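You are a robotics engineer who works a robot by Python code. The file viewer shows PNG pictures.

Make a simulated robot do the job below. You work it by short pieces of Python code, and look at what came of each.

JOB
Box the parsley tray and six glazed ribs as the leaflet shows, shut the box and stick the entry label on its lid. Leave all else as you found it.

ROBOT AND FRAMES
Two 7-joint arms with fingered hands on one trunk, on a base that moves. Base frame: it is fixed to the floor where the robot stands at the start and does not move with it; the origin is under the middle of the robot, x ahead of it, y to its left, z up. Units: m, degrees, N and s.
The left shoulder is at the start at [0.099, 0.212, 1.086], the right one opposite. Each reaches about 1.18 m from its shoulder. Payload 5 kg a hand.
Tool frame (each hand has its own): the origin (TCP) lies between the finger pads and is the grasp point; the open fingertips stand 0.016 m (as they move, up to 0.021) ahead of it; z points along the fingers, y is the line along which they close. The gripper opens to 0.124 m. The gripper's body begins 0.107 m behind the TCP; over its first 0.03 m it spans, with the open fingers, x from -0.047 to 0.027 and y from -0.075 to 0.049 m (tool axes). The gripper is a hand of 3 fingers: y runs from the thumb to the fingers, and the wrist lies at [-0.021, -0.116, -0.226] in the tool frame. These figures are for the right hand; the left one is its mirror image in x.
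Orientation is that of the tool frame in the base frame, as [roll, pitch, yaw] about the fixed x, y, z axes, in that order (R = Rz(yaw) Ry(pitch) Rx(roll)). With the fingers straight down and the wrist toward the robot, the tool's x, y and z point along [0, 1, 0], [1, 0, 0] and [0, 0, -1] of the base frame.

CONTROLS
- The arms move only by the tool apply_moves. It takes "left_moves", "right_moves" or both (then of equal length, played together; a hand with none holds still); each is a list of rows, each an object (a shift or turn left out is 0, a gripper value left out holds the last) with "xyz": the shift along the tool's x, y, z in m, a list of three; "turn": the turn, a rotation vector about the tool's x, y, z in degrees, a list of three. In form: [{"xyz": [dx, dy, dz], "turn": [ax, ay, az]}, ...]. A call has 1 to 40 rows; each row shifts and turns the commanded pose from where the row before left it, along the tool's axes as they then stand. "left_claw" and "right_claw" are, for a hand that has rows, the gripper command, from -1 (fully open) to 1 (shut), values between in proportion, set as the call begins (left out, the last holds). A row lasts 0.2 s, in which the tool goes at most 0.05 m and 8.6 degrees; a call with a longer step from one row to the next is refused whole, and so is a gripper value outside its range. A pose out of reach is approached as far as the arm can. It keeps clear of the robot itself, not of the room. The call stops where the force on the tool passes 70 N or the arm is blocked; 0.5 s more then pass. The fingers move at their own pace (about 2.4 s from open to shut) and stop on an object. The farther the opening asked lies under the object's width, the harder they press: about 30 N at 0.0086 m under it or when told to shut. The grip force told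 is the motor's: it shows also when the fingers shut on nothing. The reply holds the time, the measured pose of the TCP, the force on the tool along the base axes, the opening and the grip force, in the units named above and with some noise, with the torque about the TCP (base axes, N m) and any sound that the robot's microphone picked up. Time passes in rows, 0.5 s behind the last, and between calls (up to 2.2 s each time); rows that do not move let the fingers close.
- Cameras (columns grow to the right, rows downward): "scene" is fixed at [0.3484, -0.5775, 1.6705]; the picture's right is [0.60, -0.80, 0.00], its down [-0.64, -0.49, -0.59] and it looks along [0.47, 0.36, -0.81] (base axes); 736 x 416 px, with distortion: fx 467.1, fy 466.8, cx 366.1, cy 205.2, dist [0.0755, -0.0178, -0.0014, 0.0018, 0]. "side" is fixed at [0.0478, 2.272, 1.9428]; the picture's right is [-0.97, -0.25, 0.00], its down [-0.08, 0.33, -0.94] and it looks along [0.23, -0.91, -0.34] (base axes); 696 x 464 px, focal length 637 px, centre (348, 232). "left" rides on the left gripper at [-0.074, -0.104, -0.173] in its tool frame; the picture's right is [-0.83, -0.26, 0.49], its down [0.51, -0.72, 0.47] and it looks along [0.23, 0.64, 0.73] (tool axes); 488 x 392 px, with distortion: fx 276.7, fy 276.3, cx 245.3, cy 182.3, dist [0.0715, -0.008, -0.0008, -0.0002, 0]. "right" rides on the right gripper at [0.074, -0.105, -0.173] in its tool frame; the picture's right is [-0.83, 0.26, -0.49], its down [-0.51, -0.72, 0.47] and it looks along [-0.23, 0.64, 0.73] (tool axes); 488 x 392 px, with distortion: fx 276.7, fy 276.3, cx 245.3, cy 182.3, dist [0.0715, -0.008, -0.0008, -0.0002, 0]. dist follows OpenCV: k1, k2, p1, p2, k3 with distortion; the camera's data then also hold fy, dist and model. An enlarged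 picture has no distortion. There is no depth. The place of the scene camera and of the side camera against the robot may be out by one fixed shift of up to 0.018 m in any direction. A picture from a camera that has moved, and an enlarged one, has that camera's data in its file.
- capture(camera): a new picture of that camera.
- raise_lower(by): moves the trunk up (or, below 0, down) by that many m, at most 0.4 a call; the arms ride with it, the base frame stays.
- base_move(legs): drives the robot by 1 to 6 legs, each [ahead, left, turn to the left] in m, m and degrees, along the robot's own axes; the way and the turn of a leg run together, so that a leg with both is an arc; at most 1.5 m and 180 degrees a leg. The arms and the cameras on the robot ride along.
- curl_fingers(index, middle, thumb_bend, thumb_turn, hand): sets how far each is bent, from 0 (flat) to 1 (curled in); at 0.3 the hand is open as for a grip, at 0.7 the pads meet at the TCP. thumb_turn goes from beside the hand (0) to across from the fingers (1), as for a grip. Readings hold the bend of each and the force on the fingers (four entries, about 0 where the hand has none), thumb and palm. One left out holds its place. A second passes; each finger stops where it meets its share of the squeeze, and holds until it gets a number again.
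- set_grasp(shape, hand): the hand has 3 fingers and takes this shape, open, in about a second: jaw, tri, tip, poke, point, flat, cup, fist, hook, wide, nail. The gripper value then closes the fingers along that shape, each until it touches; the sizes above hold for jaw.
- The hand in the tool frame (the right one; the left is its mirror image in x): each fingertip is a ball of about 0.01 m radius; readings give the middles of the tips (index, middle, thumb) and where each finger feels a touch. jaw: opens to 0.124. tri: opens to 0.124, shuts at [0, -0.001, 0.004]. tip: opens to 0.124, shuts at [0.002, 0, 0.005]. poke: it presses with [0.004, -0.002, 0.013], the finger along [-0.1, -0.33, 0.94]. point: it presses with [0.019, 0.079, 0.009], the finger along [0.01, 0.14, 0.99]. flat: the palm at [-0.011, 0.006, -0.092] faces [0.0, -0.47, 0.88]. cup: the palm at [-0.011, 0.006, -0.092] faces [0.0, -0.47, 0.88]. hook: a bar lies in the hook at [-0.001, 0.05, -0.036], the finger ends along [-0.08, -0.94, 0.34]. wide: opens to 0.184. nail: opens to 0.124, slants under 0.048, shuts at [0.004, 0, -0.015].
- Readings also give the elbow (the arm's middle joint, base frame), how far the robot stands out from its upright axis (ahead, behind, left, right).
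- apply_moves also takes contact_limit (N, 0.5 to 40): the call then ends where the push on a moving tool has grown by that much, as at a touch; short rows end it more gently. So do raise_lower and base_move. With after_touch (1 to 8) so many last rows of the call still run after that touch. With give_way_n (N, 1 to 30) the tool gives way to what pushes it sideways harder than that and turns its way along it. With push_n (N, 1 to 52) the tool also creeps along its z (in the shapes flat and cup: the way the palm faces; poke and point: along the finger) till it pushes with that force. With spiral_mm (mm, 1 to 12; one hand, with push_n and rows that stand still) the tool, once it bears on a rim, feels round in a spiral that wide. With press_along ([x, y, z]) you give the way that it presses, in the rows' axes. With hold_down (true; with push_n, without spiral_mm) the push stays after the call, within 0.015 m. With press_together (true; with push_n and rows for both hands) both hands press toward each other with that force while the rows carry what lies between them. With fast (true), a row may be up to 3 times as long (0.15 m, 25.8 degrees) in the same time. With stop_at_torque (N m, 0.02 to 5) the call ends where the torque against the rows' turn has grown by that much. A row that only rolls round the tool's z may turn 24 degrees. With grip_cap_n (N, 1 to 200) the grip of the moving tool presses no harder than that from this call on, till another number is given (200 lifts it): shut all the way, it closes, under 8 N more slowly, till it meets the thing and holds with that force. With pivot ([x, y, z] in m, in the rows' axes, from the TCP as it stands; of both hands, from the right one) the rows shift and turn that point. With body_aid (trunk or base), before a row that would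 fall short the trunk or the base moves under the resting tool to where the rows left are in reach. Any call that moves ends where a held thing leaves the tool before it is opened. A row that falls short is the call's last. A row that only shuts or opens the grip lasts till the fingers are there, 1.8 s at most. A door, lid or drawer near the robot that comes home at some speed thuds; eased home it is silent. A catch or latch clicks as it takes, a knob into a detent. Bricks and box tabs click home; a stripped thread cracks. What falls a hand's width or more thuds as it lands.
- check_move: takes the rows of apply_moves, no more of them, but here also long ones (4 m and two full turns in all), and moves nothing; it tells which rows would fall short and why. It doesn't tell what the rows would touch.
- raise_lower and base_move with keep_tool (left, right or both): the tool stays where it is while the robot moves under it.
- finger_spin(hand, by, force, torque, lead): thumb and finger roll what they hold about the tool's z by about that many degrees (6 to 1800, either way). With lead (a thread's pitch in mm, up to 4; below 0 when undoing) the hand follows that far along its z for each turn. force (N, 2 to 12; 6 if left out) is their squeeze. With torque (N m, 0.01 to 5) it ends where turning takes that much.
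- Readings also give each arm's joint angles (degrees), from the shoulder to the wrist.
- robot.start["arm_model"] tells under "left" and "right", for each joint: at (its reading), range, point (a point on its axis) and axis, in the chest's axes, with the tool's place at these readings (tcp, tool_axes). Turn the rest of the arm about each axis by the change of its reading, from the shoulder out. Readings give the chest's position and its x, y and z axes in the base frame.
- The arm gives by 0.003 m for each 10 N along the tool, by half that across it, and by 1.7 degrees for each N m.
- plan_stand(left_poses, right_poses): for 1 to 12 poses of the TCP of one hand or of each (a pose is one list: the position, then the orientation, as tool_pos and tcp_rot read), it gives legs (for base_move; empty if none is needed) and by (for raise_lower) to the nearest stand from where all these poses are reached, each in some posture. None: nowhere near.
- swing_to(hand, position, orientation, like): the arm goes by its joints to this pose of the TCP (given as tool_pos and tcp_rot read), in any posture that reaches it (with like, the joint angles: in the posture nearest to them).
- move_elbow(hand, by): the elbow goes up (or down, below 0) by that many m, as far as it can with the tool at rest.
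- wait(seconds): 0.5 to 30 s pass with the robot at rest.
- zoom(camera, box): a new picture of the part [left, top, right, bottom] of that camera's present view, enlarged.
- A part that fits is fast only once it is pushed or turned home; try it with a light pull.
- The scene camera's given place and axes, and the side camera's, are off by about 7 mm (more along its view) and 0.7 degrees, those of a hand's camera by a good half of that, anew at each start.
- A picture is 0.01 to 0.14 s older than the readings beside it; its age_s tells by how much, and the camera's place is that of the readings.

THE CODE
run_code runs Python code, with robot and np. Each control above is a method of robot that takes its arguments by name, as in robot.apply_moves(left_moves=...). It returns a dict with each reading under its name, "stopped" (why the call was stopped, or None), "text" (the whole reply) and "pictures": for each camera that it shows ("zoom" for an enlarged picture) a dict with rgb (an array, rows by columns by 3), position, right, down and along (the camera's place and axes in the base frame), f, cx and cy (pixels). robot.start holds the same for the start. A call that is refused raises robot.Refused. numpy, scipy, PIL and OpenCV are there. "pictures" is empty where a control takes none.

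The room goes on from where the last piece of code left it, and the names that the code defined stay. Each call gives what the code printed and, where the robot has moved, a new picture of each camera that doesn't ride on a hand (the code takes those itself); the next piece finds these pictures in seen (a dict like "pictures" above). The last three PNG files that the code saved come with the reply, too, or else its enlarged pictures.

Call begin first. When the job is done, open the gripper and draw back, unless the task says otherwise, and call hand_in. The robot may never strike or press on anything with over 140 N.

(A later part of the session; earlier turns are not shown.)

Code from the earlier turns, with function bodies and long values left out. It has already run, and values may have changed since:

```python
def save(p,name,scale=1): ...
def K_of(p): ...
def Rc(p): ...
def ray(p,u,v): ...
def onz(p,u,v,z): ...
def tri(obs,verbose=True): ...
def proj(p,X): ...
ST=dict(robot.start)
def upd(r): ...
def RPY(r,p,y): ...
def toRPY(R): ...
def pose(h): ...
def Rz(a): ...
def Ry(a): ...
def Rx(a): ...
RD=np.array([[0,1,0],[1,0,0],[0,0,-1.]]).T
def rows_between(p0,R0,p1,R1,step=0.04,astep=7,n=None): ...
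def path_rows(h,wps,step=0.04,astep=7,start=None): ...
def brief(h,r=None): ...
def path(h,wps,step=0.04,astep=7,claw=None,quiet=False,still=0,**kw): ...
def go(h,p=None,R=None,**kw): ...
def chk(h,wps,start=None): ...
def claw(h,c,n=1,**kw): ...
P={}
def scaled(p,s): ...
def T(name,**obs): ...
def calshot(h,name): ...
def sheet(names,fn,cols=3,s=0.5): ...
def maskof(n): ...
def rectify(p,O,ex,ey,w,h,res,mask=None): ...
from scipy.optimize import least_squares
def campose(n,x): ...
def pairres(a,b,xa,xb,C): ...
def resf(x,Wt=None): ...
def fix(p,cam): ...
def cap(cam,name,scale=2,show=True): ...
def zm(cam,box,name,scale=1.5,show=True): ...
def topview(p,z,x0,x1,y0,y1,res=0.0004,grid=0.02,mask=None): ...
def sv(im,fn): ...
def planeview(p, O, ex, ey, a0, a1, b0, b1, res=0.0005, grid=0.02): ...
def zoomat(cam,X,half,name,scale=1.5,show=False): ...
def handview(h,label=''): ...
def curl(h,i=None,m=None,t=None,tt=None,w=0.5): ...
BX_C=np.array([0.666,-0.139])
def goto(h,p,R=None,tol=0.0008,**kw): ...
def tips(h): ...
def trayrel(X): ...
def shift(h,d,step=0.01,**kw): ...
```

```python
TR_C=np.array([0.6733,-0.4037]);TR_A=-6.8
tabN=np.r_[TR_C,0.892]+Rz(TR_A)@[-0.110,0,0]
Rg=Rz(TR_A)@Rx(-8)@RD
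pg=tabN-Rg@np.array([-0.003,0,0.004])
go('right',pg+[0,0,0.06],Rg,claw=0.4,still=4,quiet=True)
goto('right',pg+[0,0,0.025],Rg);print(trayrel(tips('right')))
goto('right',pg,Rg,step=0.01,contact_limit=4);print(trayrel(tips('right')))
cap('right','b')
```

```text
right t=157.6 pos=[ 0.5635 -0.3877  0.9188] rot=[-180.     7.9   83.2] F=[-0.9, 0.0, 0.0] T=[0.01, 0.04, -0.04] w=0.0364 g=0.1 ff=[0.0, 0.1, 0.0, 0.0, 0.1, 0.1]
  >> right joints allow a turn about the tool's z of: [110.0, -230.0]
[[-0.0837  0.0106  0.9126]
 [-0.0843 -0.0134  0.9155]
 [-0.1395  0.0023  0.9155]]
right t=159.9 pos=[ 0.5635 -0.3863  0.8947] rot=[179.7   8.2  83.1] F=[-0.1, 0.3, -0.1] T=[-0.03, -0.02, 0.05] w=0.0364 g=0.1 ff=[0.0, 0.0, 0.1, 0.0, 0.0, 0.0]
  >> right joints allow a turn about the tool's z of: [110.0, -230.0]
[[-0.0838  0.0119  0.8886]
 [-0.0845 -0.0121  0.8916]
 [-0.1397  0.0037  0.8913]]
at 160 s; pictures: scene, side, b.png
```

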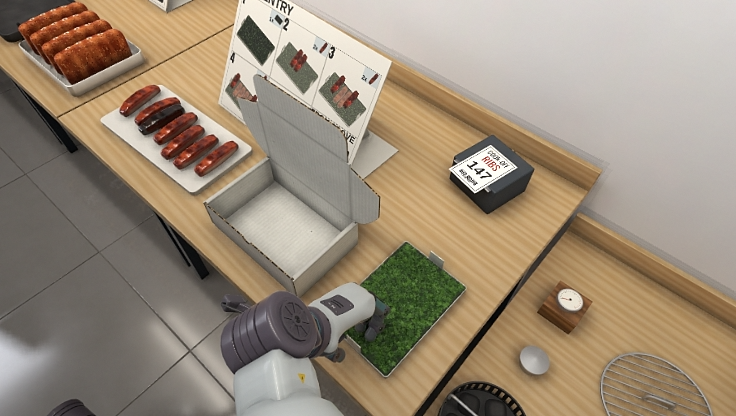

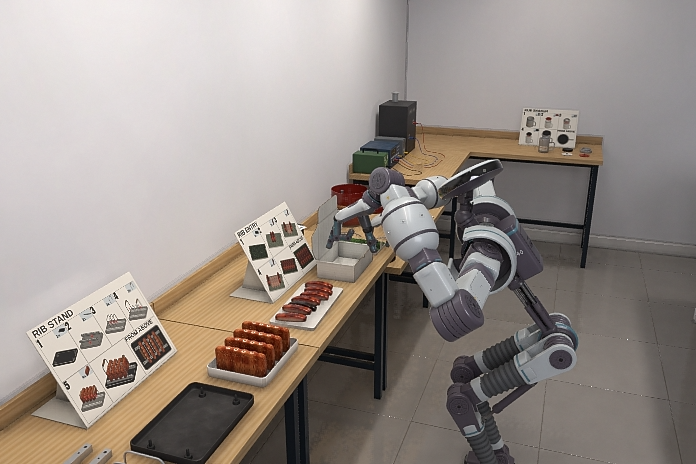

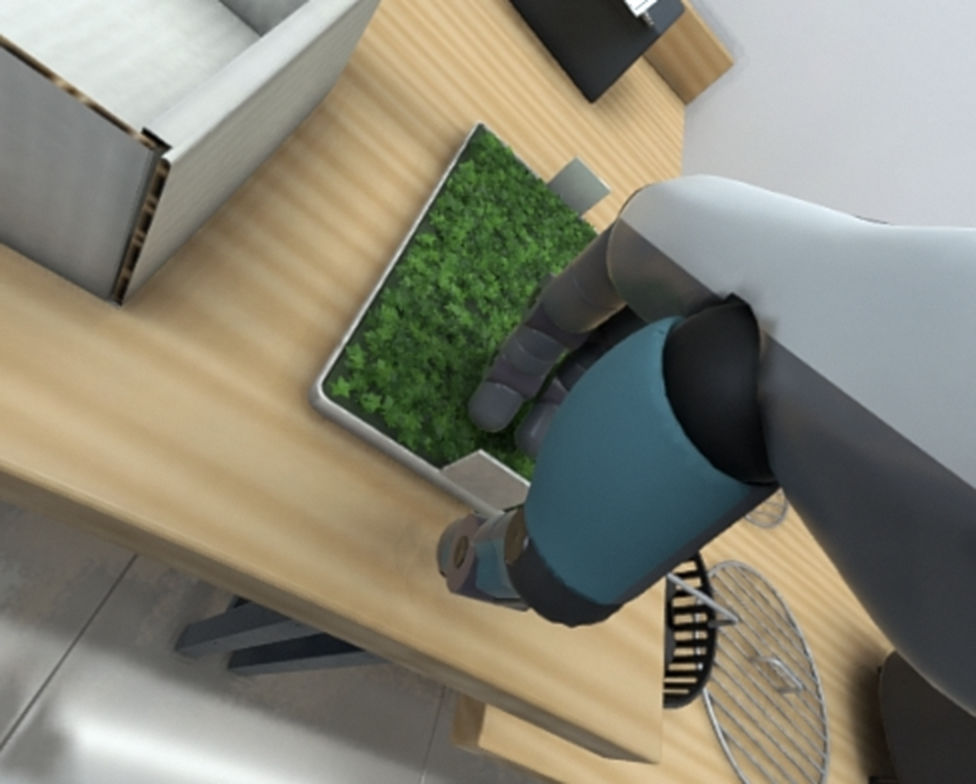

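```python
shift('right',[0.0015,0,0.001],quiet=True)
claw('right',1,6);print(trayrel(tips('right')))
cap('right','b0',show=False)
shift('right',[0,0,0.04],step=0.005,still=3);print(trayrel(tips('right')),ST['right_fingertips'])
cap('right','b');zoomat('scene',[0.669,-0.416,0.9],0.15,'a',1.5,True);zoomat('side',[0.669,-0.416,0.9],0.13,'c',1.5,True)
```

```text
right t=165.3 pos=[ 0.5654 -0.3864  0.8954] rot=[179.7   8.2  83.1] F=[0.3, 0.6, -0.4] T=[0.02, 0.03, 0.05] w=0.0001 g=29.8 ff=[17.5, 9.8, 0.0, 0.0, 27.4, 0.1]
  >> right joints allow a turn about the tool's z of: [110.0, -230.0]
[[-0.1016  0.0076  0.8915]
 [-0.1021 -0.0123  0.8931]
 [-0.117   0.003   0.8932]]
right t=168.1 pos=[ 0.5639 -0.3878  0.9356] rot=[179.9   8.   83.1] F=[-0.4, -0.2, -0.6] T=[0.0, 0.03, -0.01] w=0.0001 g=30.1 ff=[18.9, 9.4, 0.0, 0.0, 28.0, 0.2]
  >> right joints allow a turn about the tool's z of: [110.0, -230.0]
[[-0.1029  0.006   0.9317]
 [-0.1034 -0.0139  0.9332]
 [-0.1183  0.0014  0.9335]] [[0.0037, 0.0076, 0.0034], [-0.0162, 0.0071, 0.0047], [-0.0011, -0.0078, 0.0023]]
at 170 s; pictures: scene, side, b.png, a.png, c.png
```

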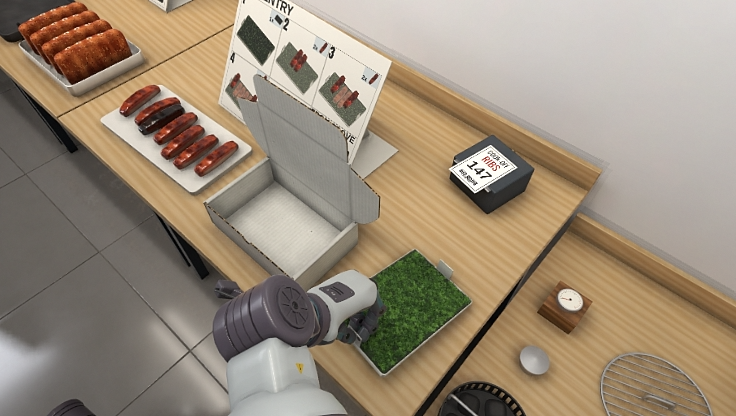

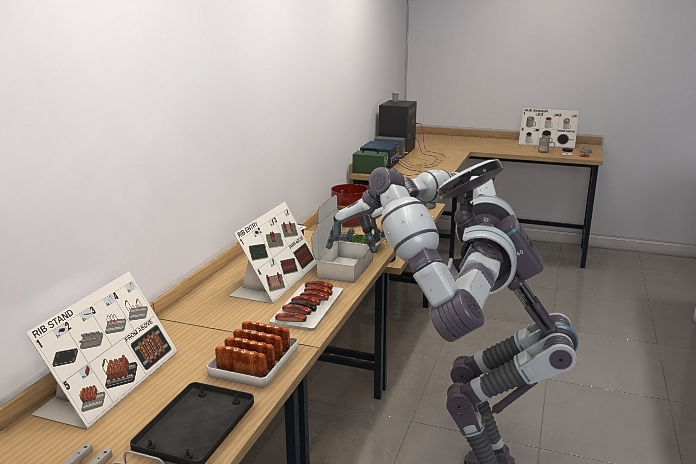

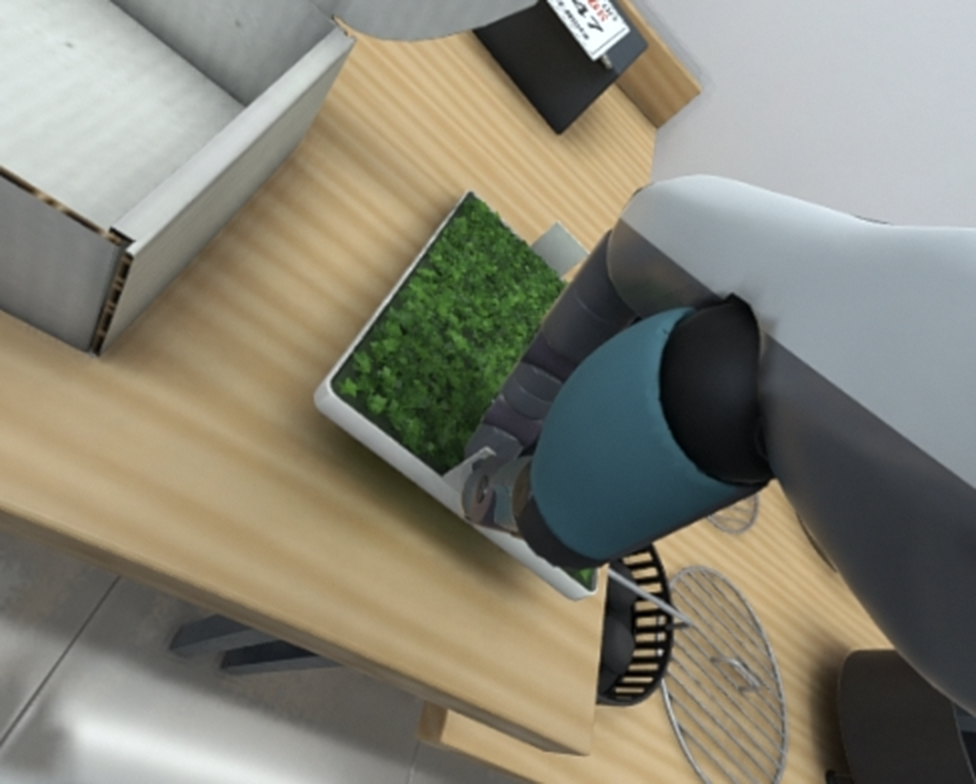

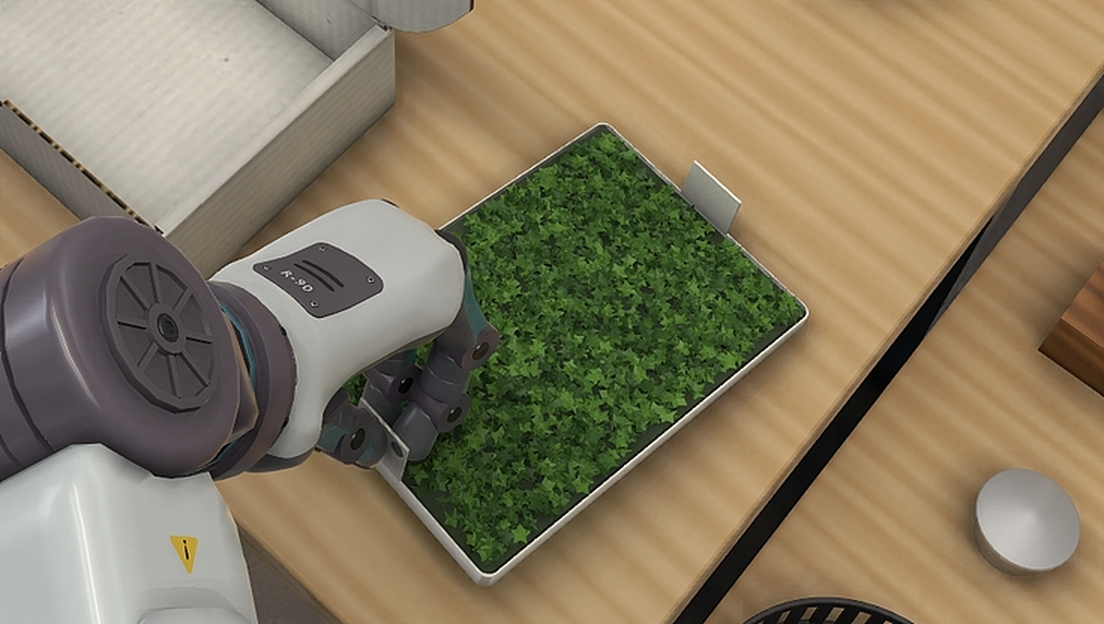

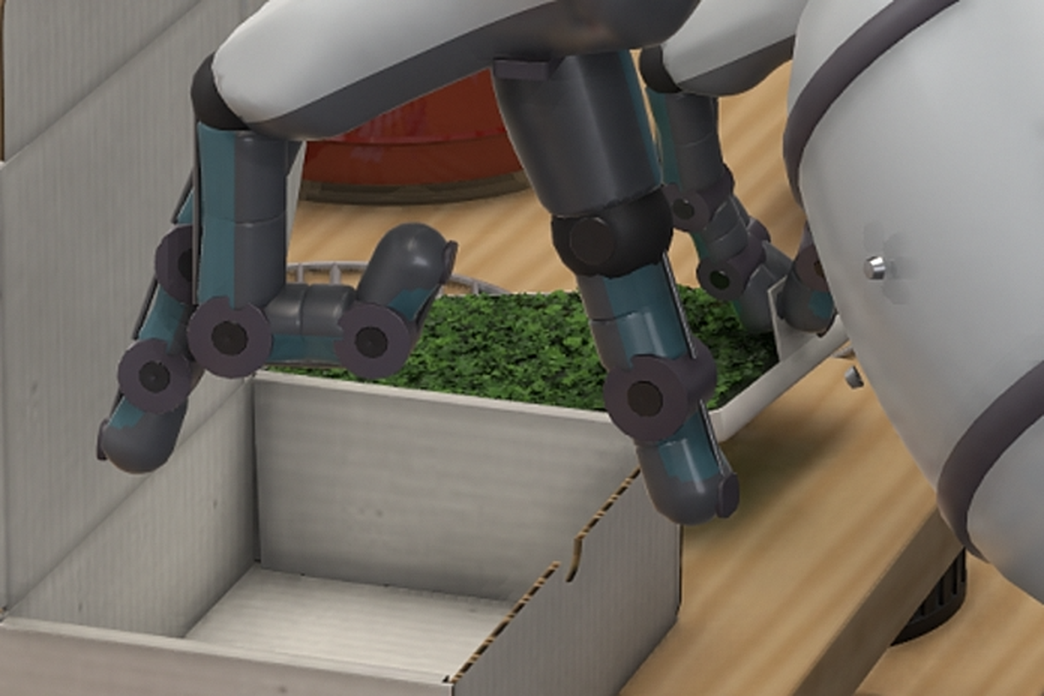

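```python
shift('right',[0,0,0.05],step=0.005,still=3);print(ST['right_fingertips'])
cap('right','b');zoomat('scene',[0.669,-0.416,0.9],0.15,'a',1.5,True)
```

```text
right t=174.5 pos=[ 0.5646 -0.3877  0.9865] rot=[179.8   8.1  83. ] F=[-0.4, -0.1, 0.1] T=[0.02, 0.04, -0.05] w=0.0001 g=29.8 ff=[0.0, 18.2, 0.1, 0.0, 0.0, 0.0]
  >> right joints allow a turn about the tool's z of: [120.0, -230.0]
[[0.0061, 0.0002, 0.0001], [-0.0153, 0.0109, 0.007], [-0.009, -0.0011, 0.0004]]
at 175 s; pictures: scene, side, b.png, a.png
```

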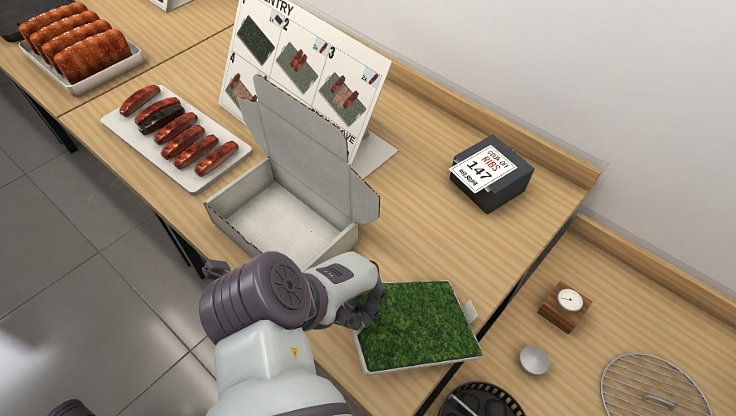

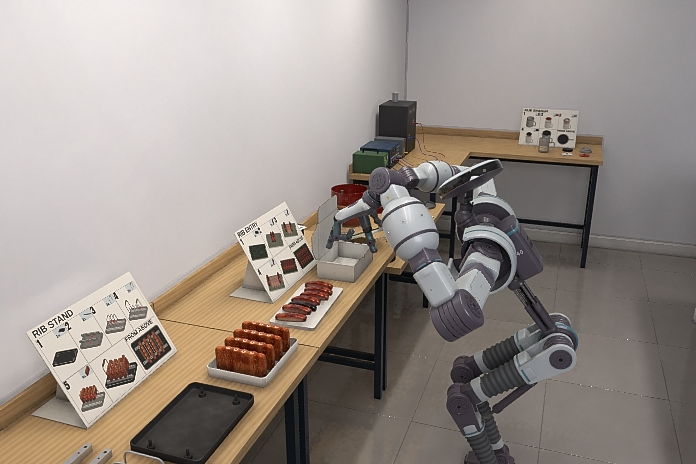

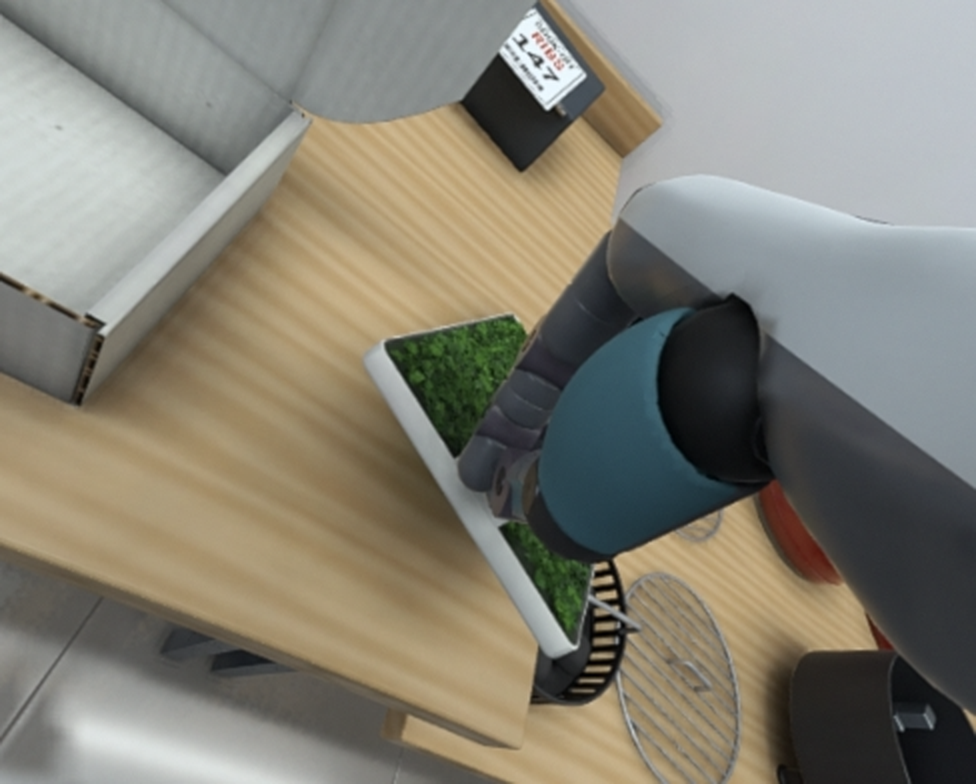

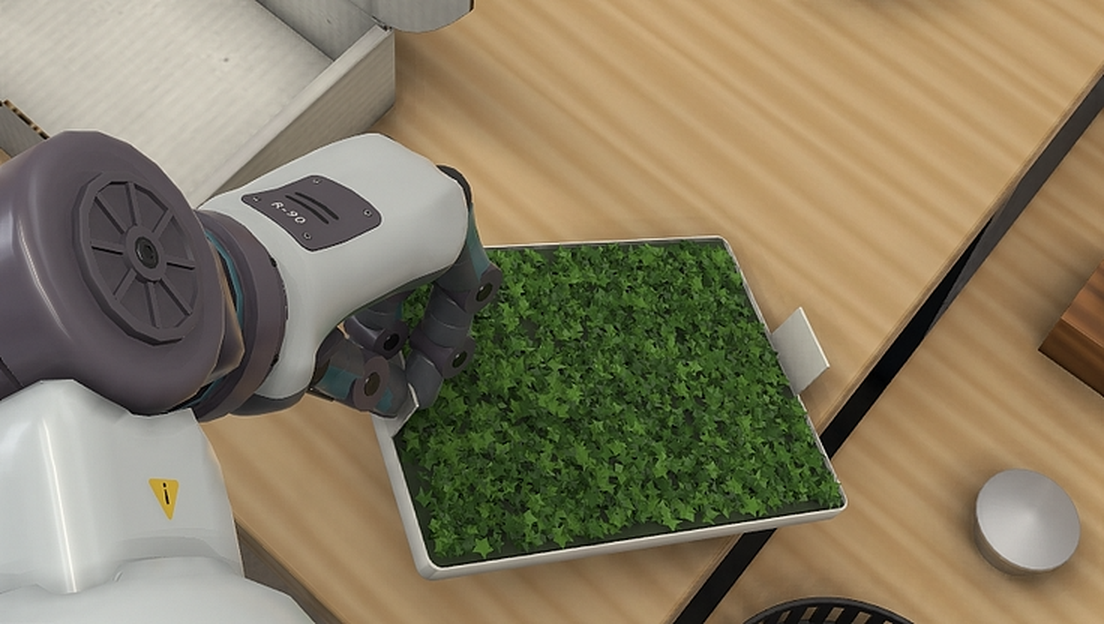

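```python
TM={'FL':[0.1098,0.0718,0.008],'FR':[0.1098,-0.0718,0.008],'NL':[-0.1098,0.0718,0.008],'NR':[-0.1098,-0.0718,0.008],
    'tFL':[0.110,0.016,0.037],'tFR':[0.110,-0.016,0.037],'tNL':[-0.110,0.016,0.037],'tNR':[-0.110,-0.016,0.037]}
def fitpose(model,obs,x0):
    def f(x):
        R=RPY(*x[3:]);return np.concatenate([(proj(P[n],x[:3]+R@np.array(model[k]))[0]-uv)/P[n]['f']*1000 for n,k,uv in obs])
    s=least_squares(f,np.array(x0,float),x_scale=[1e-3]*3+[.5]*3);print('pose',s.x,'res',s.fun.round(1));return s.x[:3],RPY(*s.x[3:])
tp,tR=fitpose(TM,[('a','FL',(726,238)),('a','FR',(846,506)),('a','NR',(437,569)),('a','tFL',(801,307)),('a','tFR',(830,365)),('b','NL',(383,341)),('b','FL',(513,315)),('b','NR',(577,645))],[0.64,-0.45,0.9,0,20,-40])
for k,v in TM.items(): print(k,tp+tR@(np.array(v)-([0,0,0.008] if k[0]!='t' else 0)))
print('tips in tray',(tips('right')-tp)@tR)
print('table edge',onz(P['S1'],1130,548,0.865),onz(P['S1'],925,812,0.865),onz(P['S1'],700,760,0.865),onz(P['S1'],345,440,0.865))
```

```text
pose [  0.6422  -0.4532   0.9128  -1.6155  25.5291 -36.9963] res [-0.8  1.2  1.4  0.1 -0.2 -2.   0.9 -0.6  0.9  0.5  0.3 -0.  -1.  -0.8 -0.3  0.8]
FL [ 0.7638 -0.455   0.8636]
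FR [ 0.6788 -0.5707  0.8673]
NL [ 0.6055 -0.3357  0.9583]
NR [ 0.5206 -0.4514  0.9619]
tFL [ 0.7443 -0.5088  0.8983]
tFR [ 0.7253 -0.5346  0.8992]
tNL [ 0.5857 -0.3893  0.9932]
tNR [ 0.5668 -0.4151  0.994 ]
tips in tray [[-0.1254  0.0104  0.021 ]
 [-0.1054 -0.0036  0.026 ]
 [-0.1204 -0.0034  0.025 ]]
table edge [ 0.8964 -0.5622  0.865 ] [ 0.5876 -0.5352  0.865 ] [ 0.5147 -0.371   0.865 ] [0.5469 0.1063 0.865 ]
at 175 s; pictures: none, as the robot has not moved
```

```python
p,R=pose('right')
g0=tips('right')[1:].mean(0);gt=R.T@(g0-p)
R1=Rz(-13)@R
g1=np.array([0.580,-0.358,0.945]);g2=np.array([0.572,-0.336,0.893])
Rm=Rz(-8)@R
r=path('right',[(g1-Rm@gt,Rm),(g2-R1@gt,R1)],step=0.006,contact_limit=6);print(ST['right_fingertips'])
cap('right','b');zoomat('scene',[0.669,-0.416,0.9],0.15,'a',1.5,True)
```

```text
right t=182.6 pos=[ 0.5709 -0.3218  0.8958] rot=[179.6   8.2  70.1] F=[1.6, 0.6, 1.7] T=[-0.17, -0.05, 0.02] w=0.0001 g=30.1 ff=[0.1, 21.4, 0.0, 0.1, 0.0, 0.0]
  >> right joints allow a turn about the tool's z of: [90.0, -250.0]
[[0.0091, -0.0019, 0.0009], [-0.016, 0.011, 0.0076], [-0.004, 0.0022, 0.0003]]
at 183 s; pictures: scene, side, b.png, a.png
```

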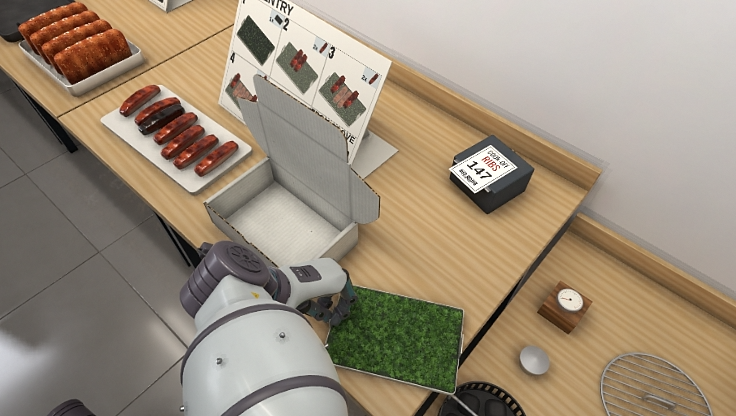

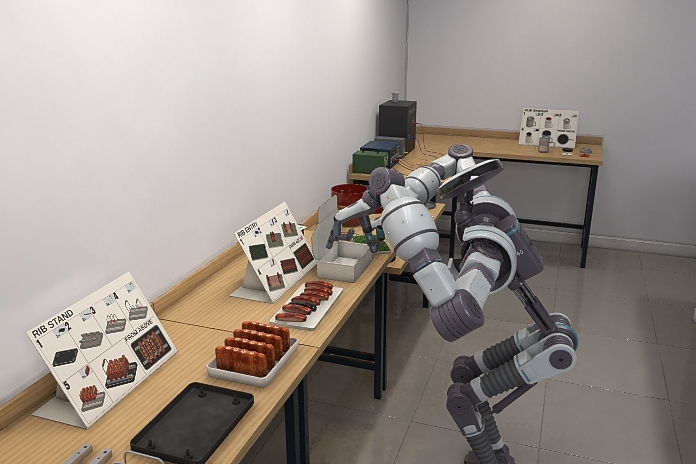

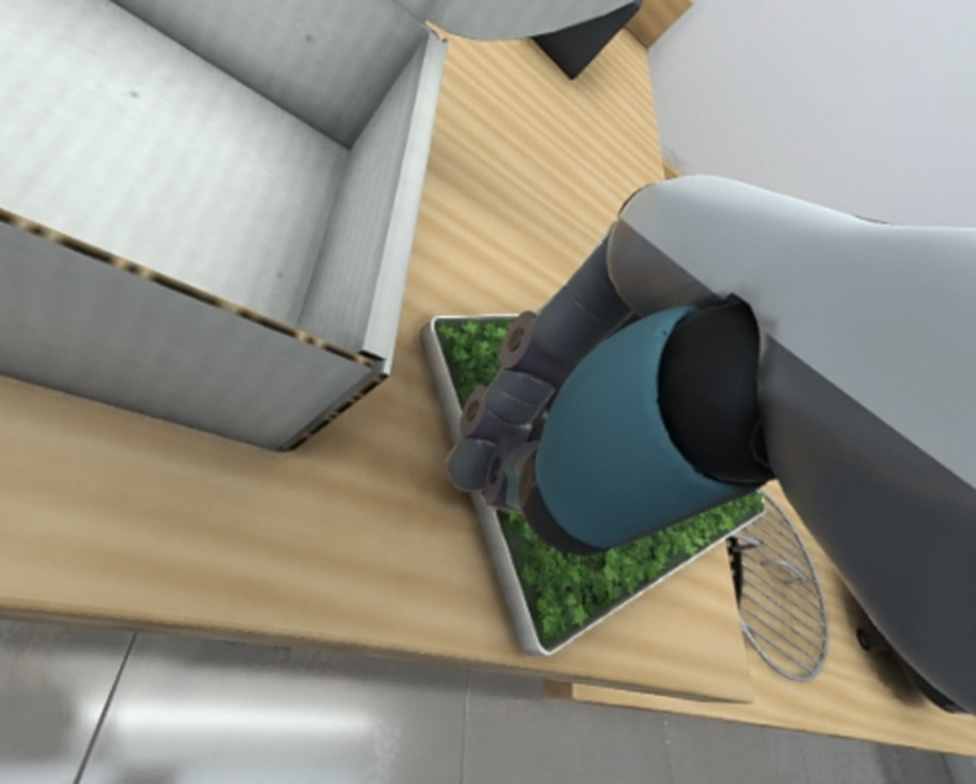

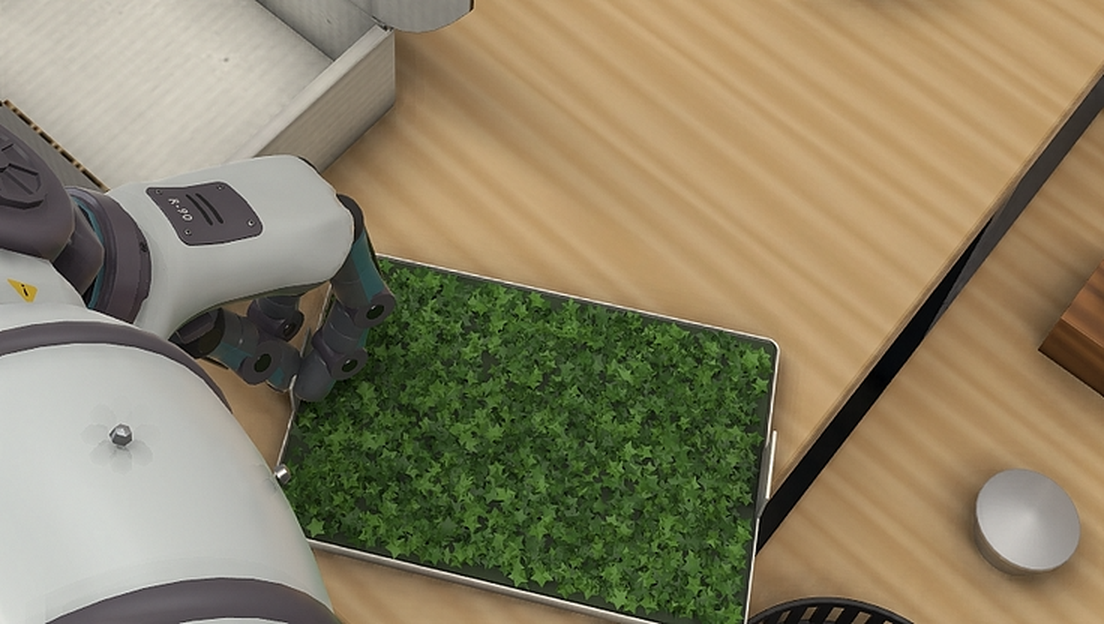

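```python
tp,tR=fitpose(TM,[('a','FL',(778,341)),('a','tFL',(775,431)),('a','tFR',(768,500)),('b','NL',(432,317)),('b','NR',(545,651))],[0.62,-0.43,0.865,0,0,-60])
print('tips in tray',(tips('right')-tp)@tR)
claw('right',0.85,3);print('tips in tray',(tips('right')-tp)@tR)
claw('right',0.7,3);print('tips in tray',(tips('right')-tp)@tR)
zoomat('scene',[0.62,-0.416,0.9],0.15,'a',1.5,True)
```

```text
pose [  0.6243  -0.4339   0.8638   0.3968   1.5848 -66.3768] res [-0.9  1.5  0.6 -0.5  0.2 -1.3  0.4  0.  -0.3  0.1]
tips in tray [[-0.1326  0.0009  0.0261]
 [-0.1049 -0.0075  0.024 ]
 [-0.1205 -0.005   0.029 ]]
right t=187.3 pos=[ 0.5707 -0.3218  0.8949] rot=[180.    8.   70.2] F=[0.4, -0.4, -0.2] T=[-0.02, 0.0, 0.05] w=0.0094 g=0.0 ff=[3.5, 3.7, 0.0, 0.0, 0.0, 0.0]
  >> right joints allow a turn about the tool's z of: [90.0, -250.0]
tips in tray [[-0.121   0.0102  0.0216]
 [-0.1028 -0.0049  0.0261]
 [-0.1354 -0.0159  0.0235]]
right t=188.8 pos=[ 0.5708 -0.3219  0.8949] rot=[180.    8.   70.1] F=[-0.3, 0.3, -0.9] T=[0.02, 0.01, 0.02] w=0.0193 g=0.1 ff=[0.9, 1.1, 0.0, 0.1, 0.0, 0.0]
  >> right joints allow a turn about the tool's z of: [90.0, -250.0]
tips in tray [[-0.1165  0.0175  0.0226]
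 [-0.0996 -0.0012  0.0258]
 [-0.1382 -0.0202  0.0239]]
at 189 s; pictures: scene, side, a.png
```

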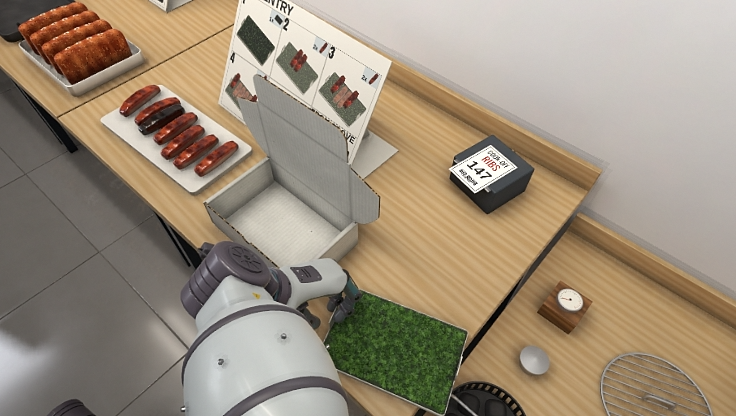

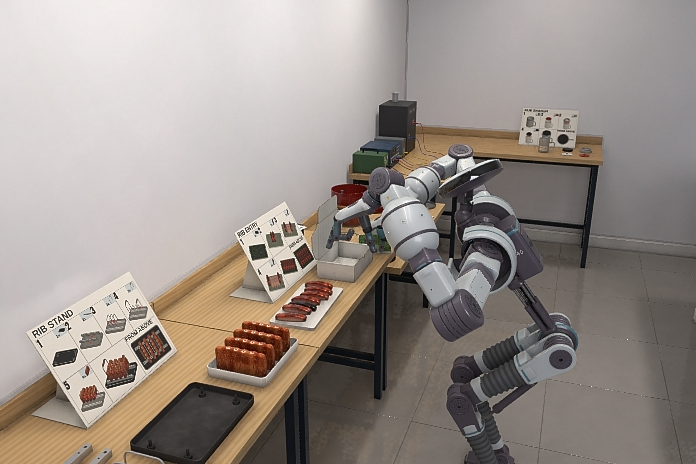

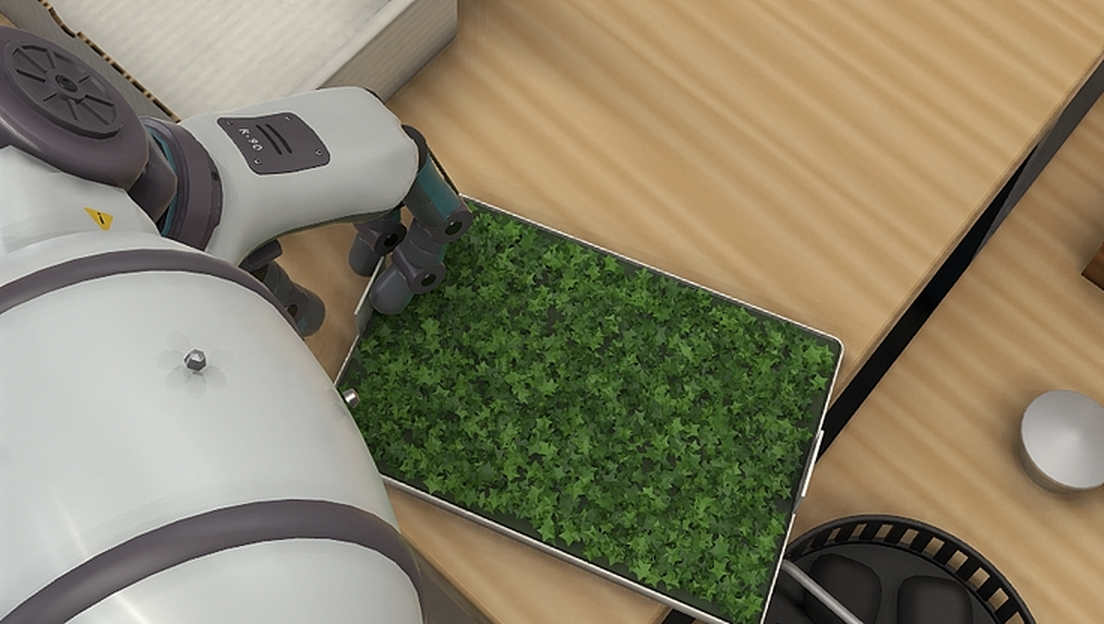

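```python
claw('right',0.6,3);print('tips in tray',(tips('right')-tp)@tR)
shift('right',[0,0,0.03],step=0.005)
shift('right',[0,0,0.08],step=0.03,quiet=True)
go('right',[0.56,-0.56,1.05],Rz(10)@Ry(20)@RD,claw=-1,still=3)
cap('right','b')
sv(topview(P['b'],0.873,0.49,0.76,-0.60,-0.28),'c.png')
```

```text
right t=192.1 pos=[ 0.5706 -0.3217  0.8948] rot=[180.    8.   70.1] F=[0.3, -0.2, -0.2] T=[0.03, 0.04, 0.03] w=0.0254 g=0.0 ff=[0.4, 0.3, 0.0, 0.0, 0.0, 0.1]
  >> right joints allow a turn about the tool's z of: [90.0, -250.0]
tips in tray [[-0.1149  0.0169  0.0215]
 [-0.0981  0.0007  0.025 ]
 [-0.1408 -0.0209  0.0229]]
right t=193.9 pos=[ 0.5707 -0.3212  0.9253] rot=[180.    8.   70.1] F=[-0.1, 0.4, -0.9] T=[-0.01, -0.04, -0.01] w=0.0257 g=0.0 ff=[0.0, 0.0, 0.0, 0.0, 0.0, 0.0]
  >> right joints allow a turn about the tool's z of: [90.0, -250.0]
right t=197.4 pos=[ 0.5584 -0.5568  1.0505] rot=[-160.3    0.   100.2] F=[0.0, 0.4, -0.6] T=[-0.03, 0.01, 0.03] w=0.1174 g=0.0 ff=[0.0, 0.0, 0.0, 0.0, 0.0, 0.0]
  >> right joints allow a turn about the tool's z of: [170.0, -130.0]
at 198 s; pictures: scene, side, b.png, c.png
```

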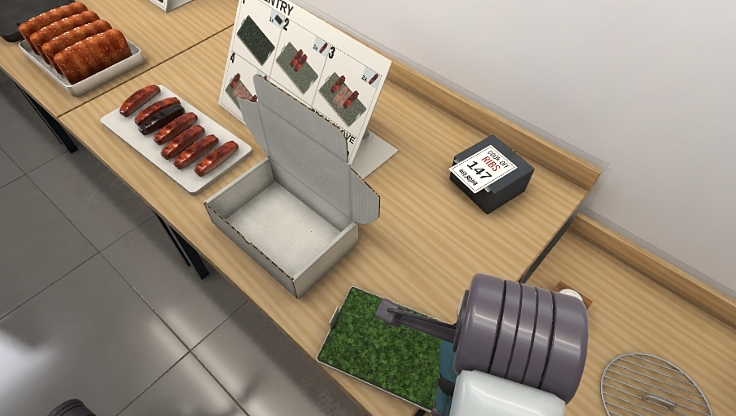

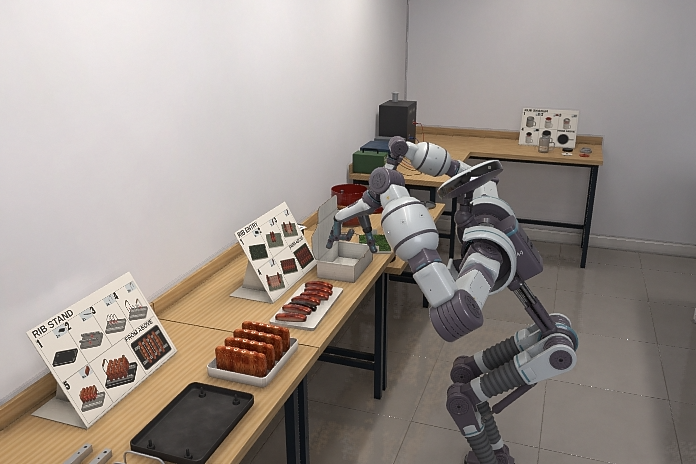

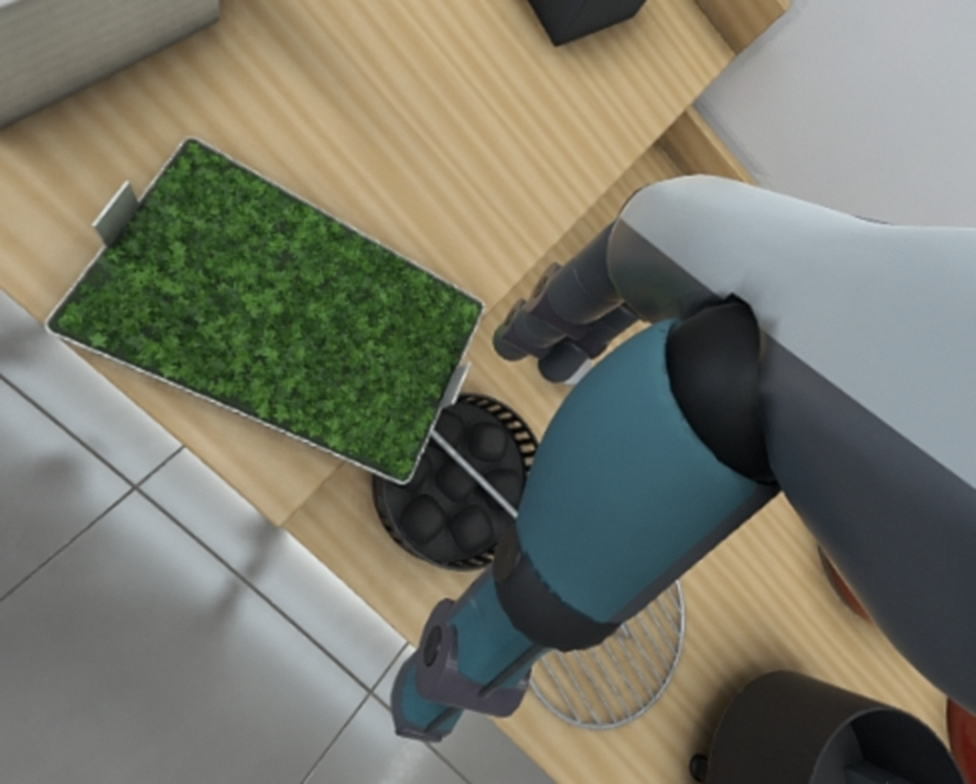

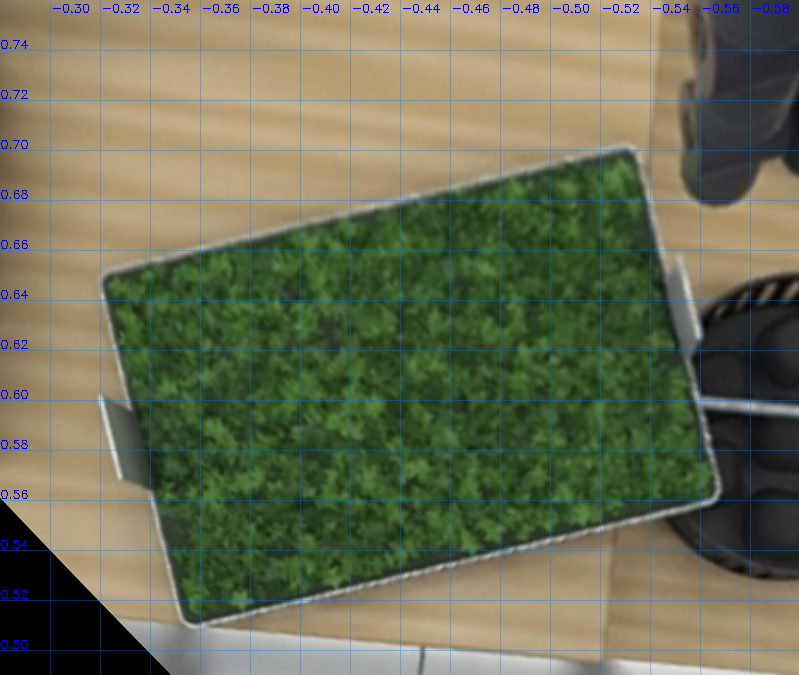

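```python
TR_C=np.array([0.605,-0.4442]);TR_A=-76.3
def tabposes(C,A,z):
    out={}
    for h,s in (('left',1),('right',-1)):
        R=Rz(A if h=='left' else A+180)@Rx(8*s)@RD
        t=np.r_[C,z]+Rz(A)@[-0.110*s,0,0]
        out[h]=(t-R@np.array([0.004*s,0,0.004]),R)
    return out
seq=[tabposes(TR_C,TR_A,1.0),tabposes(TR_C,TR_A,0.892),tabposes(TR_C,TR_A,0.992),tabposes([0.6,-0.135],-95,0.992),tabposes(BX_C,-95,0.992),tabposes(BX_C,-95,0.895)]
upd(robot.set_grasp(shape='jaw',hand='left'))
chk('right',[s['right'] for s in seq])
chk('left',[([0.52,0.0,1.1],Rz(-60)@RD)]+[s['left'] for s in seq])
print(ST['left_joint angles'],ST['right_joint angles'],ST['left_elbow'],ST['right_elbow'])
```

```text
every row is in reach
right fingertips at the last pose, as now bent (base frame): [[0.65, -0.18, 0.892], [0.675, -0.181, 0.894], [0.646, -0.322, 0.895]]
every row is in reach
left fingertips at the last pose, as now bent (base frame): [[0.66, -0.099, 0.896], [0.683, -0.101, 0.899], [0.68, 0.044, 0.899]]
[148.4, 87.2, -61.0, 121.4, 96.8, -102.4, 34.6] [22.9, 93.0, 38.3, 106.6, 97.4, -95.9, 9.1] [0.143, 0.6872, 1.1199] [0.1358, -0.6858, 1.1232]
at 201 s; pictures: scene, side
```

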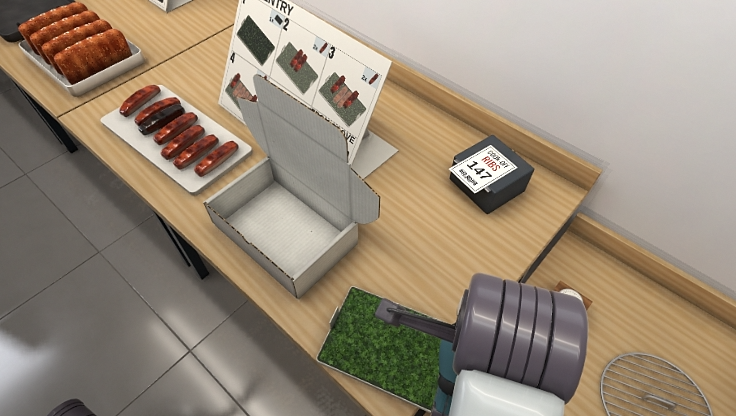

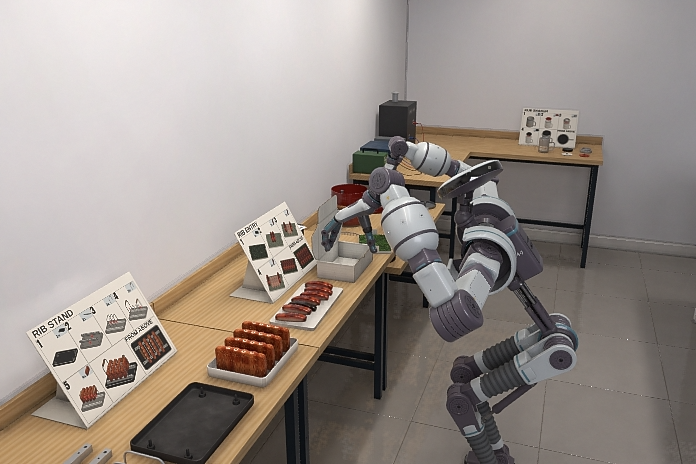

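```python
s=tabposes(TR_C,TR_A,1.03)
go('right',*s['right'],claw=0.35,quiet=True)
path('left',[([0.52,0.0,1.1],Rz(-60)@RD),s['left']],claw=0.35,quiet=True)
s=tabposes(TR_C,TR_A,0.925)
for h in s: goto(h,*s[h],step=0.02);print(trayrel(tips(h)))
cap('right','b');cap('left','c')
print(ST['left_joint angles'],ST['right_joint angles'],ST['left_elbow'],ST['right_elbow'])
```

```text
left t=213.7 pos=[ 0.5733 -0.3394  0.9289] rot=[179.9  -7.7  13.5] F=[0.6, 0.4, -0.4] T=[-0.03, -0.01, 0.0] w=0.0408 g=0.0 ff=[0.0, 0.1, 0.0, 0.0, 0.0, 0.1]
  >> left joints allow a turn about the tool's z of: [150.0, -140.0]
[[-0.0792 -0.0143  0.9227]
 [-0.0792  0.0113  0.926 ]
 [-0.1399 -0.0048  0.926 ]]
right t=215.9 pos=[ 0.6264 -0.5521  0.9288] rot=[-179.6    8.4 -166. ] F=[0.0, -0.5, 0.1] T=[0.01, 0.0, -0.02] w=0.0399 g=0.0 ff=[0.0, 0.0, 0.0, 0.0, 0.0, 0.0]
  >> right joints allow a turn about the tool's z of: [250.0, -90.0]
[[ 0.0793 -0.0119  0.9219]
 [ 0.0806  0.0121  0.9269]
 [ 0.1411 -0.0035  0.925 ]]
[130.9, 4.3, -86.2, 103.8, 73.1, -61.9, 25.7] [-4.5, 102.1, 39.5, 88.1, 136.7, -87.1, -102.5] [0.579, 0.2138, 1.1303] [0.2002, -0.6752, 1.1631]
at 216 s; pictures: scene, side, b.png, c.png
```

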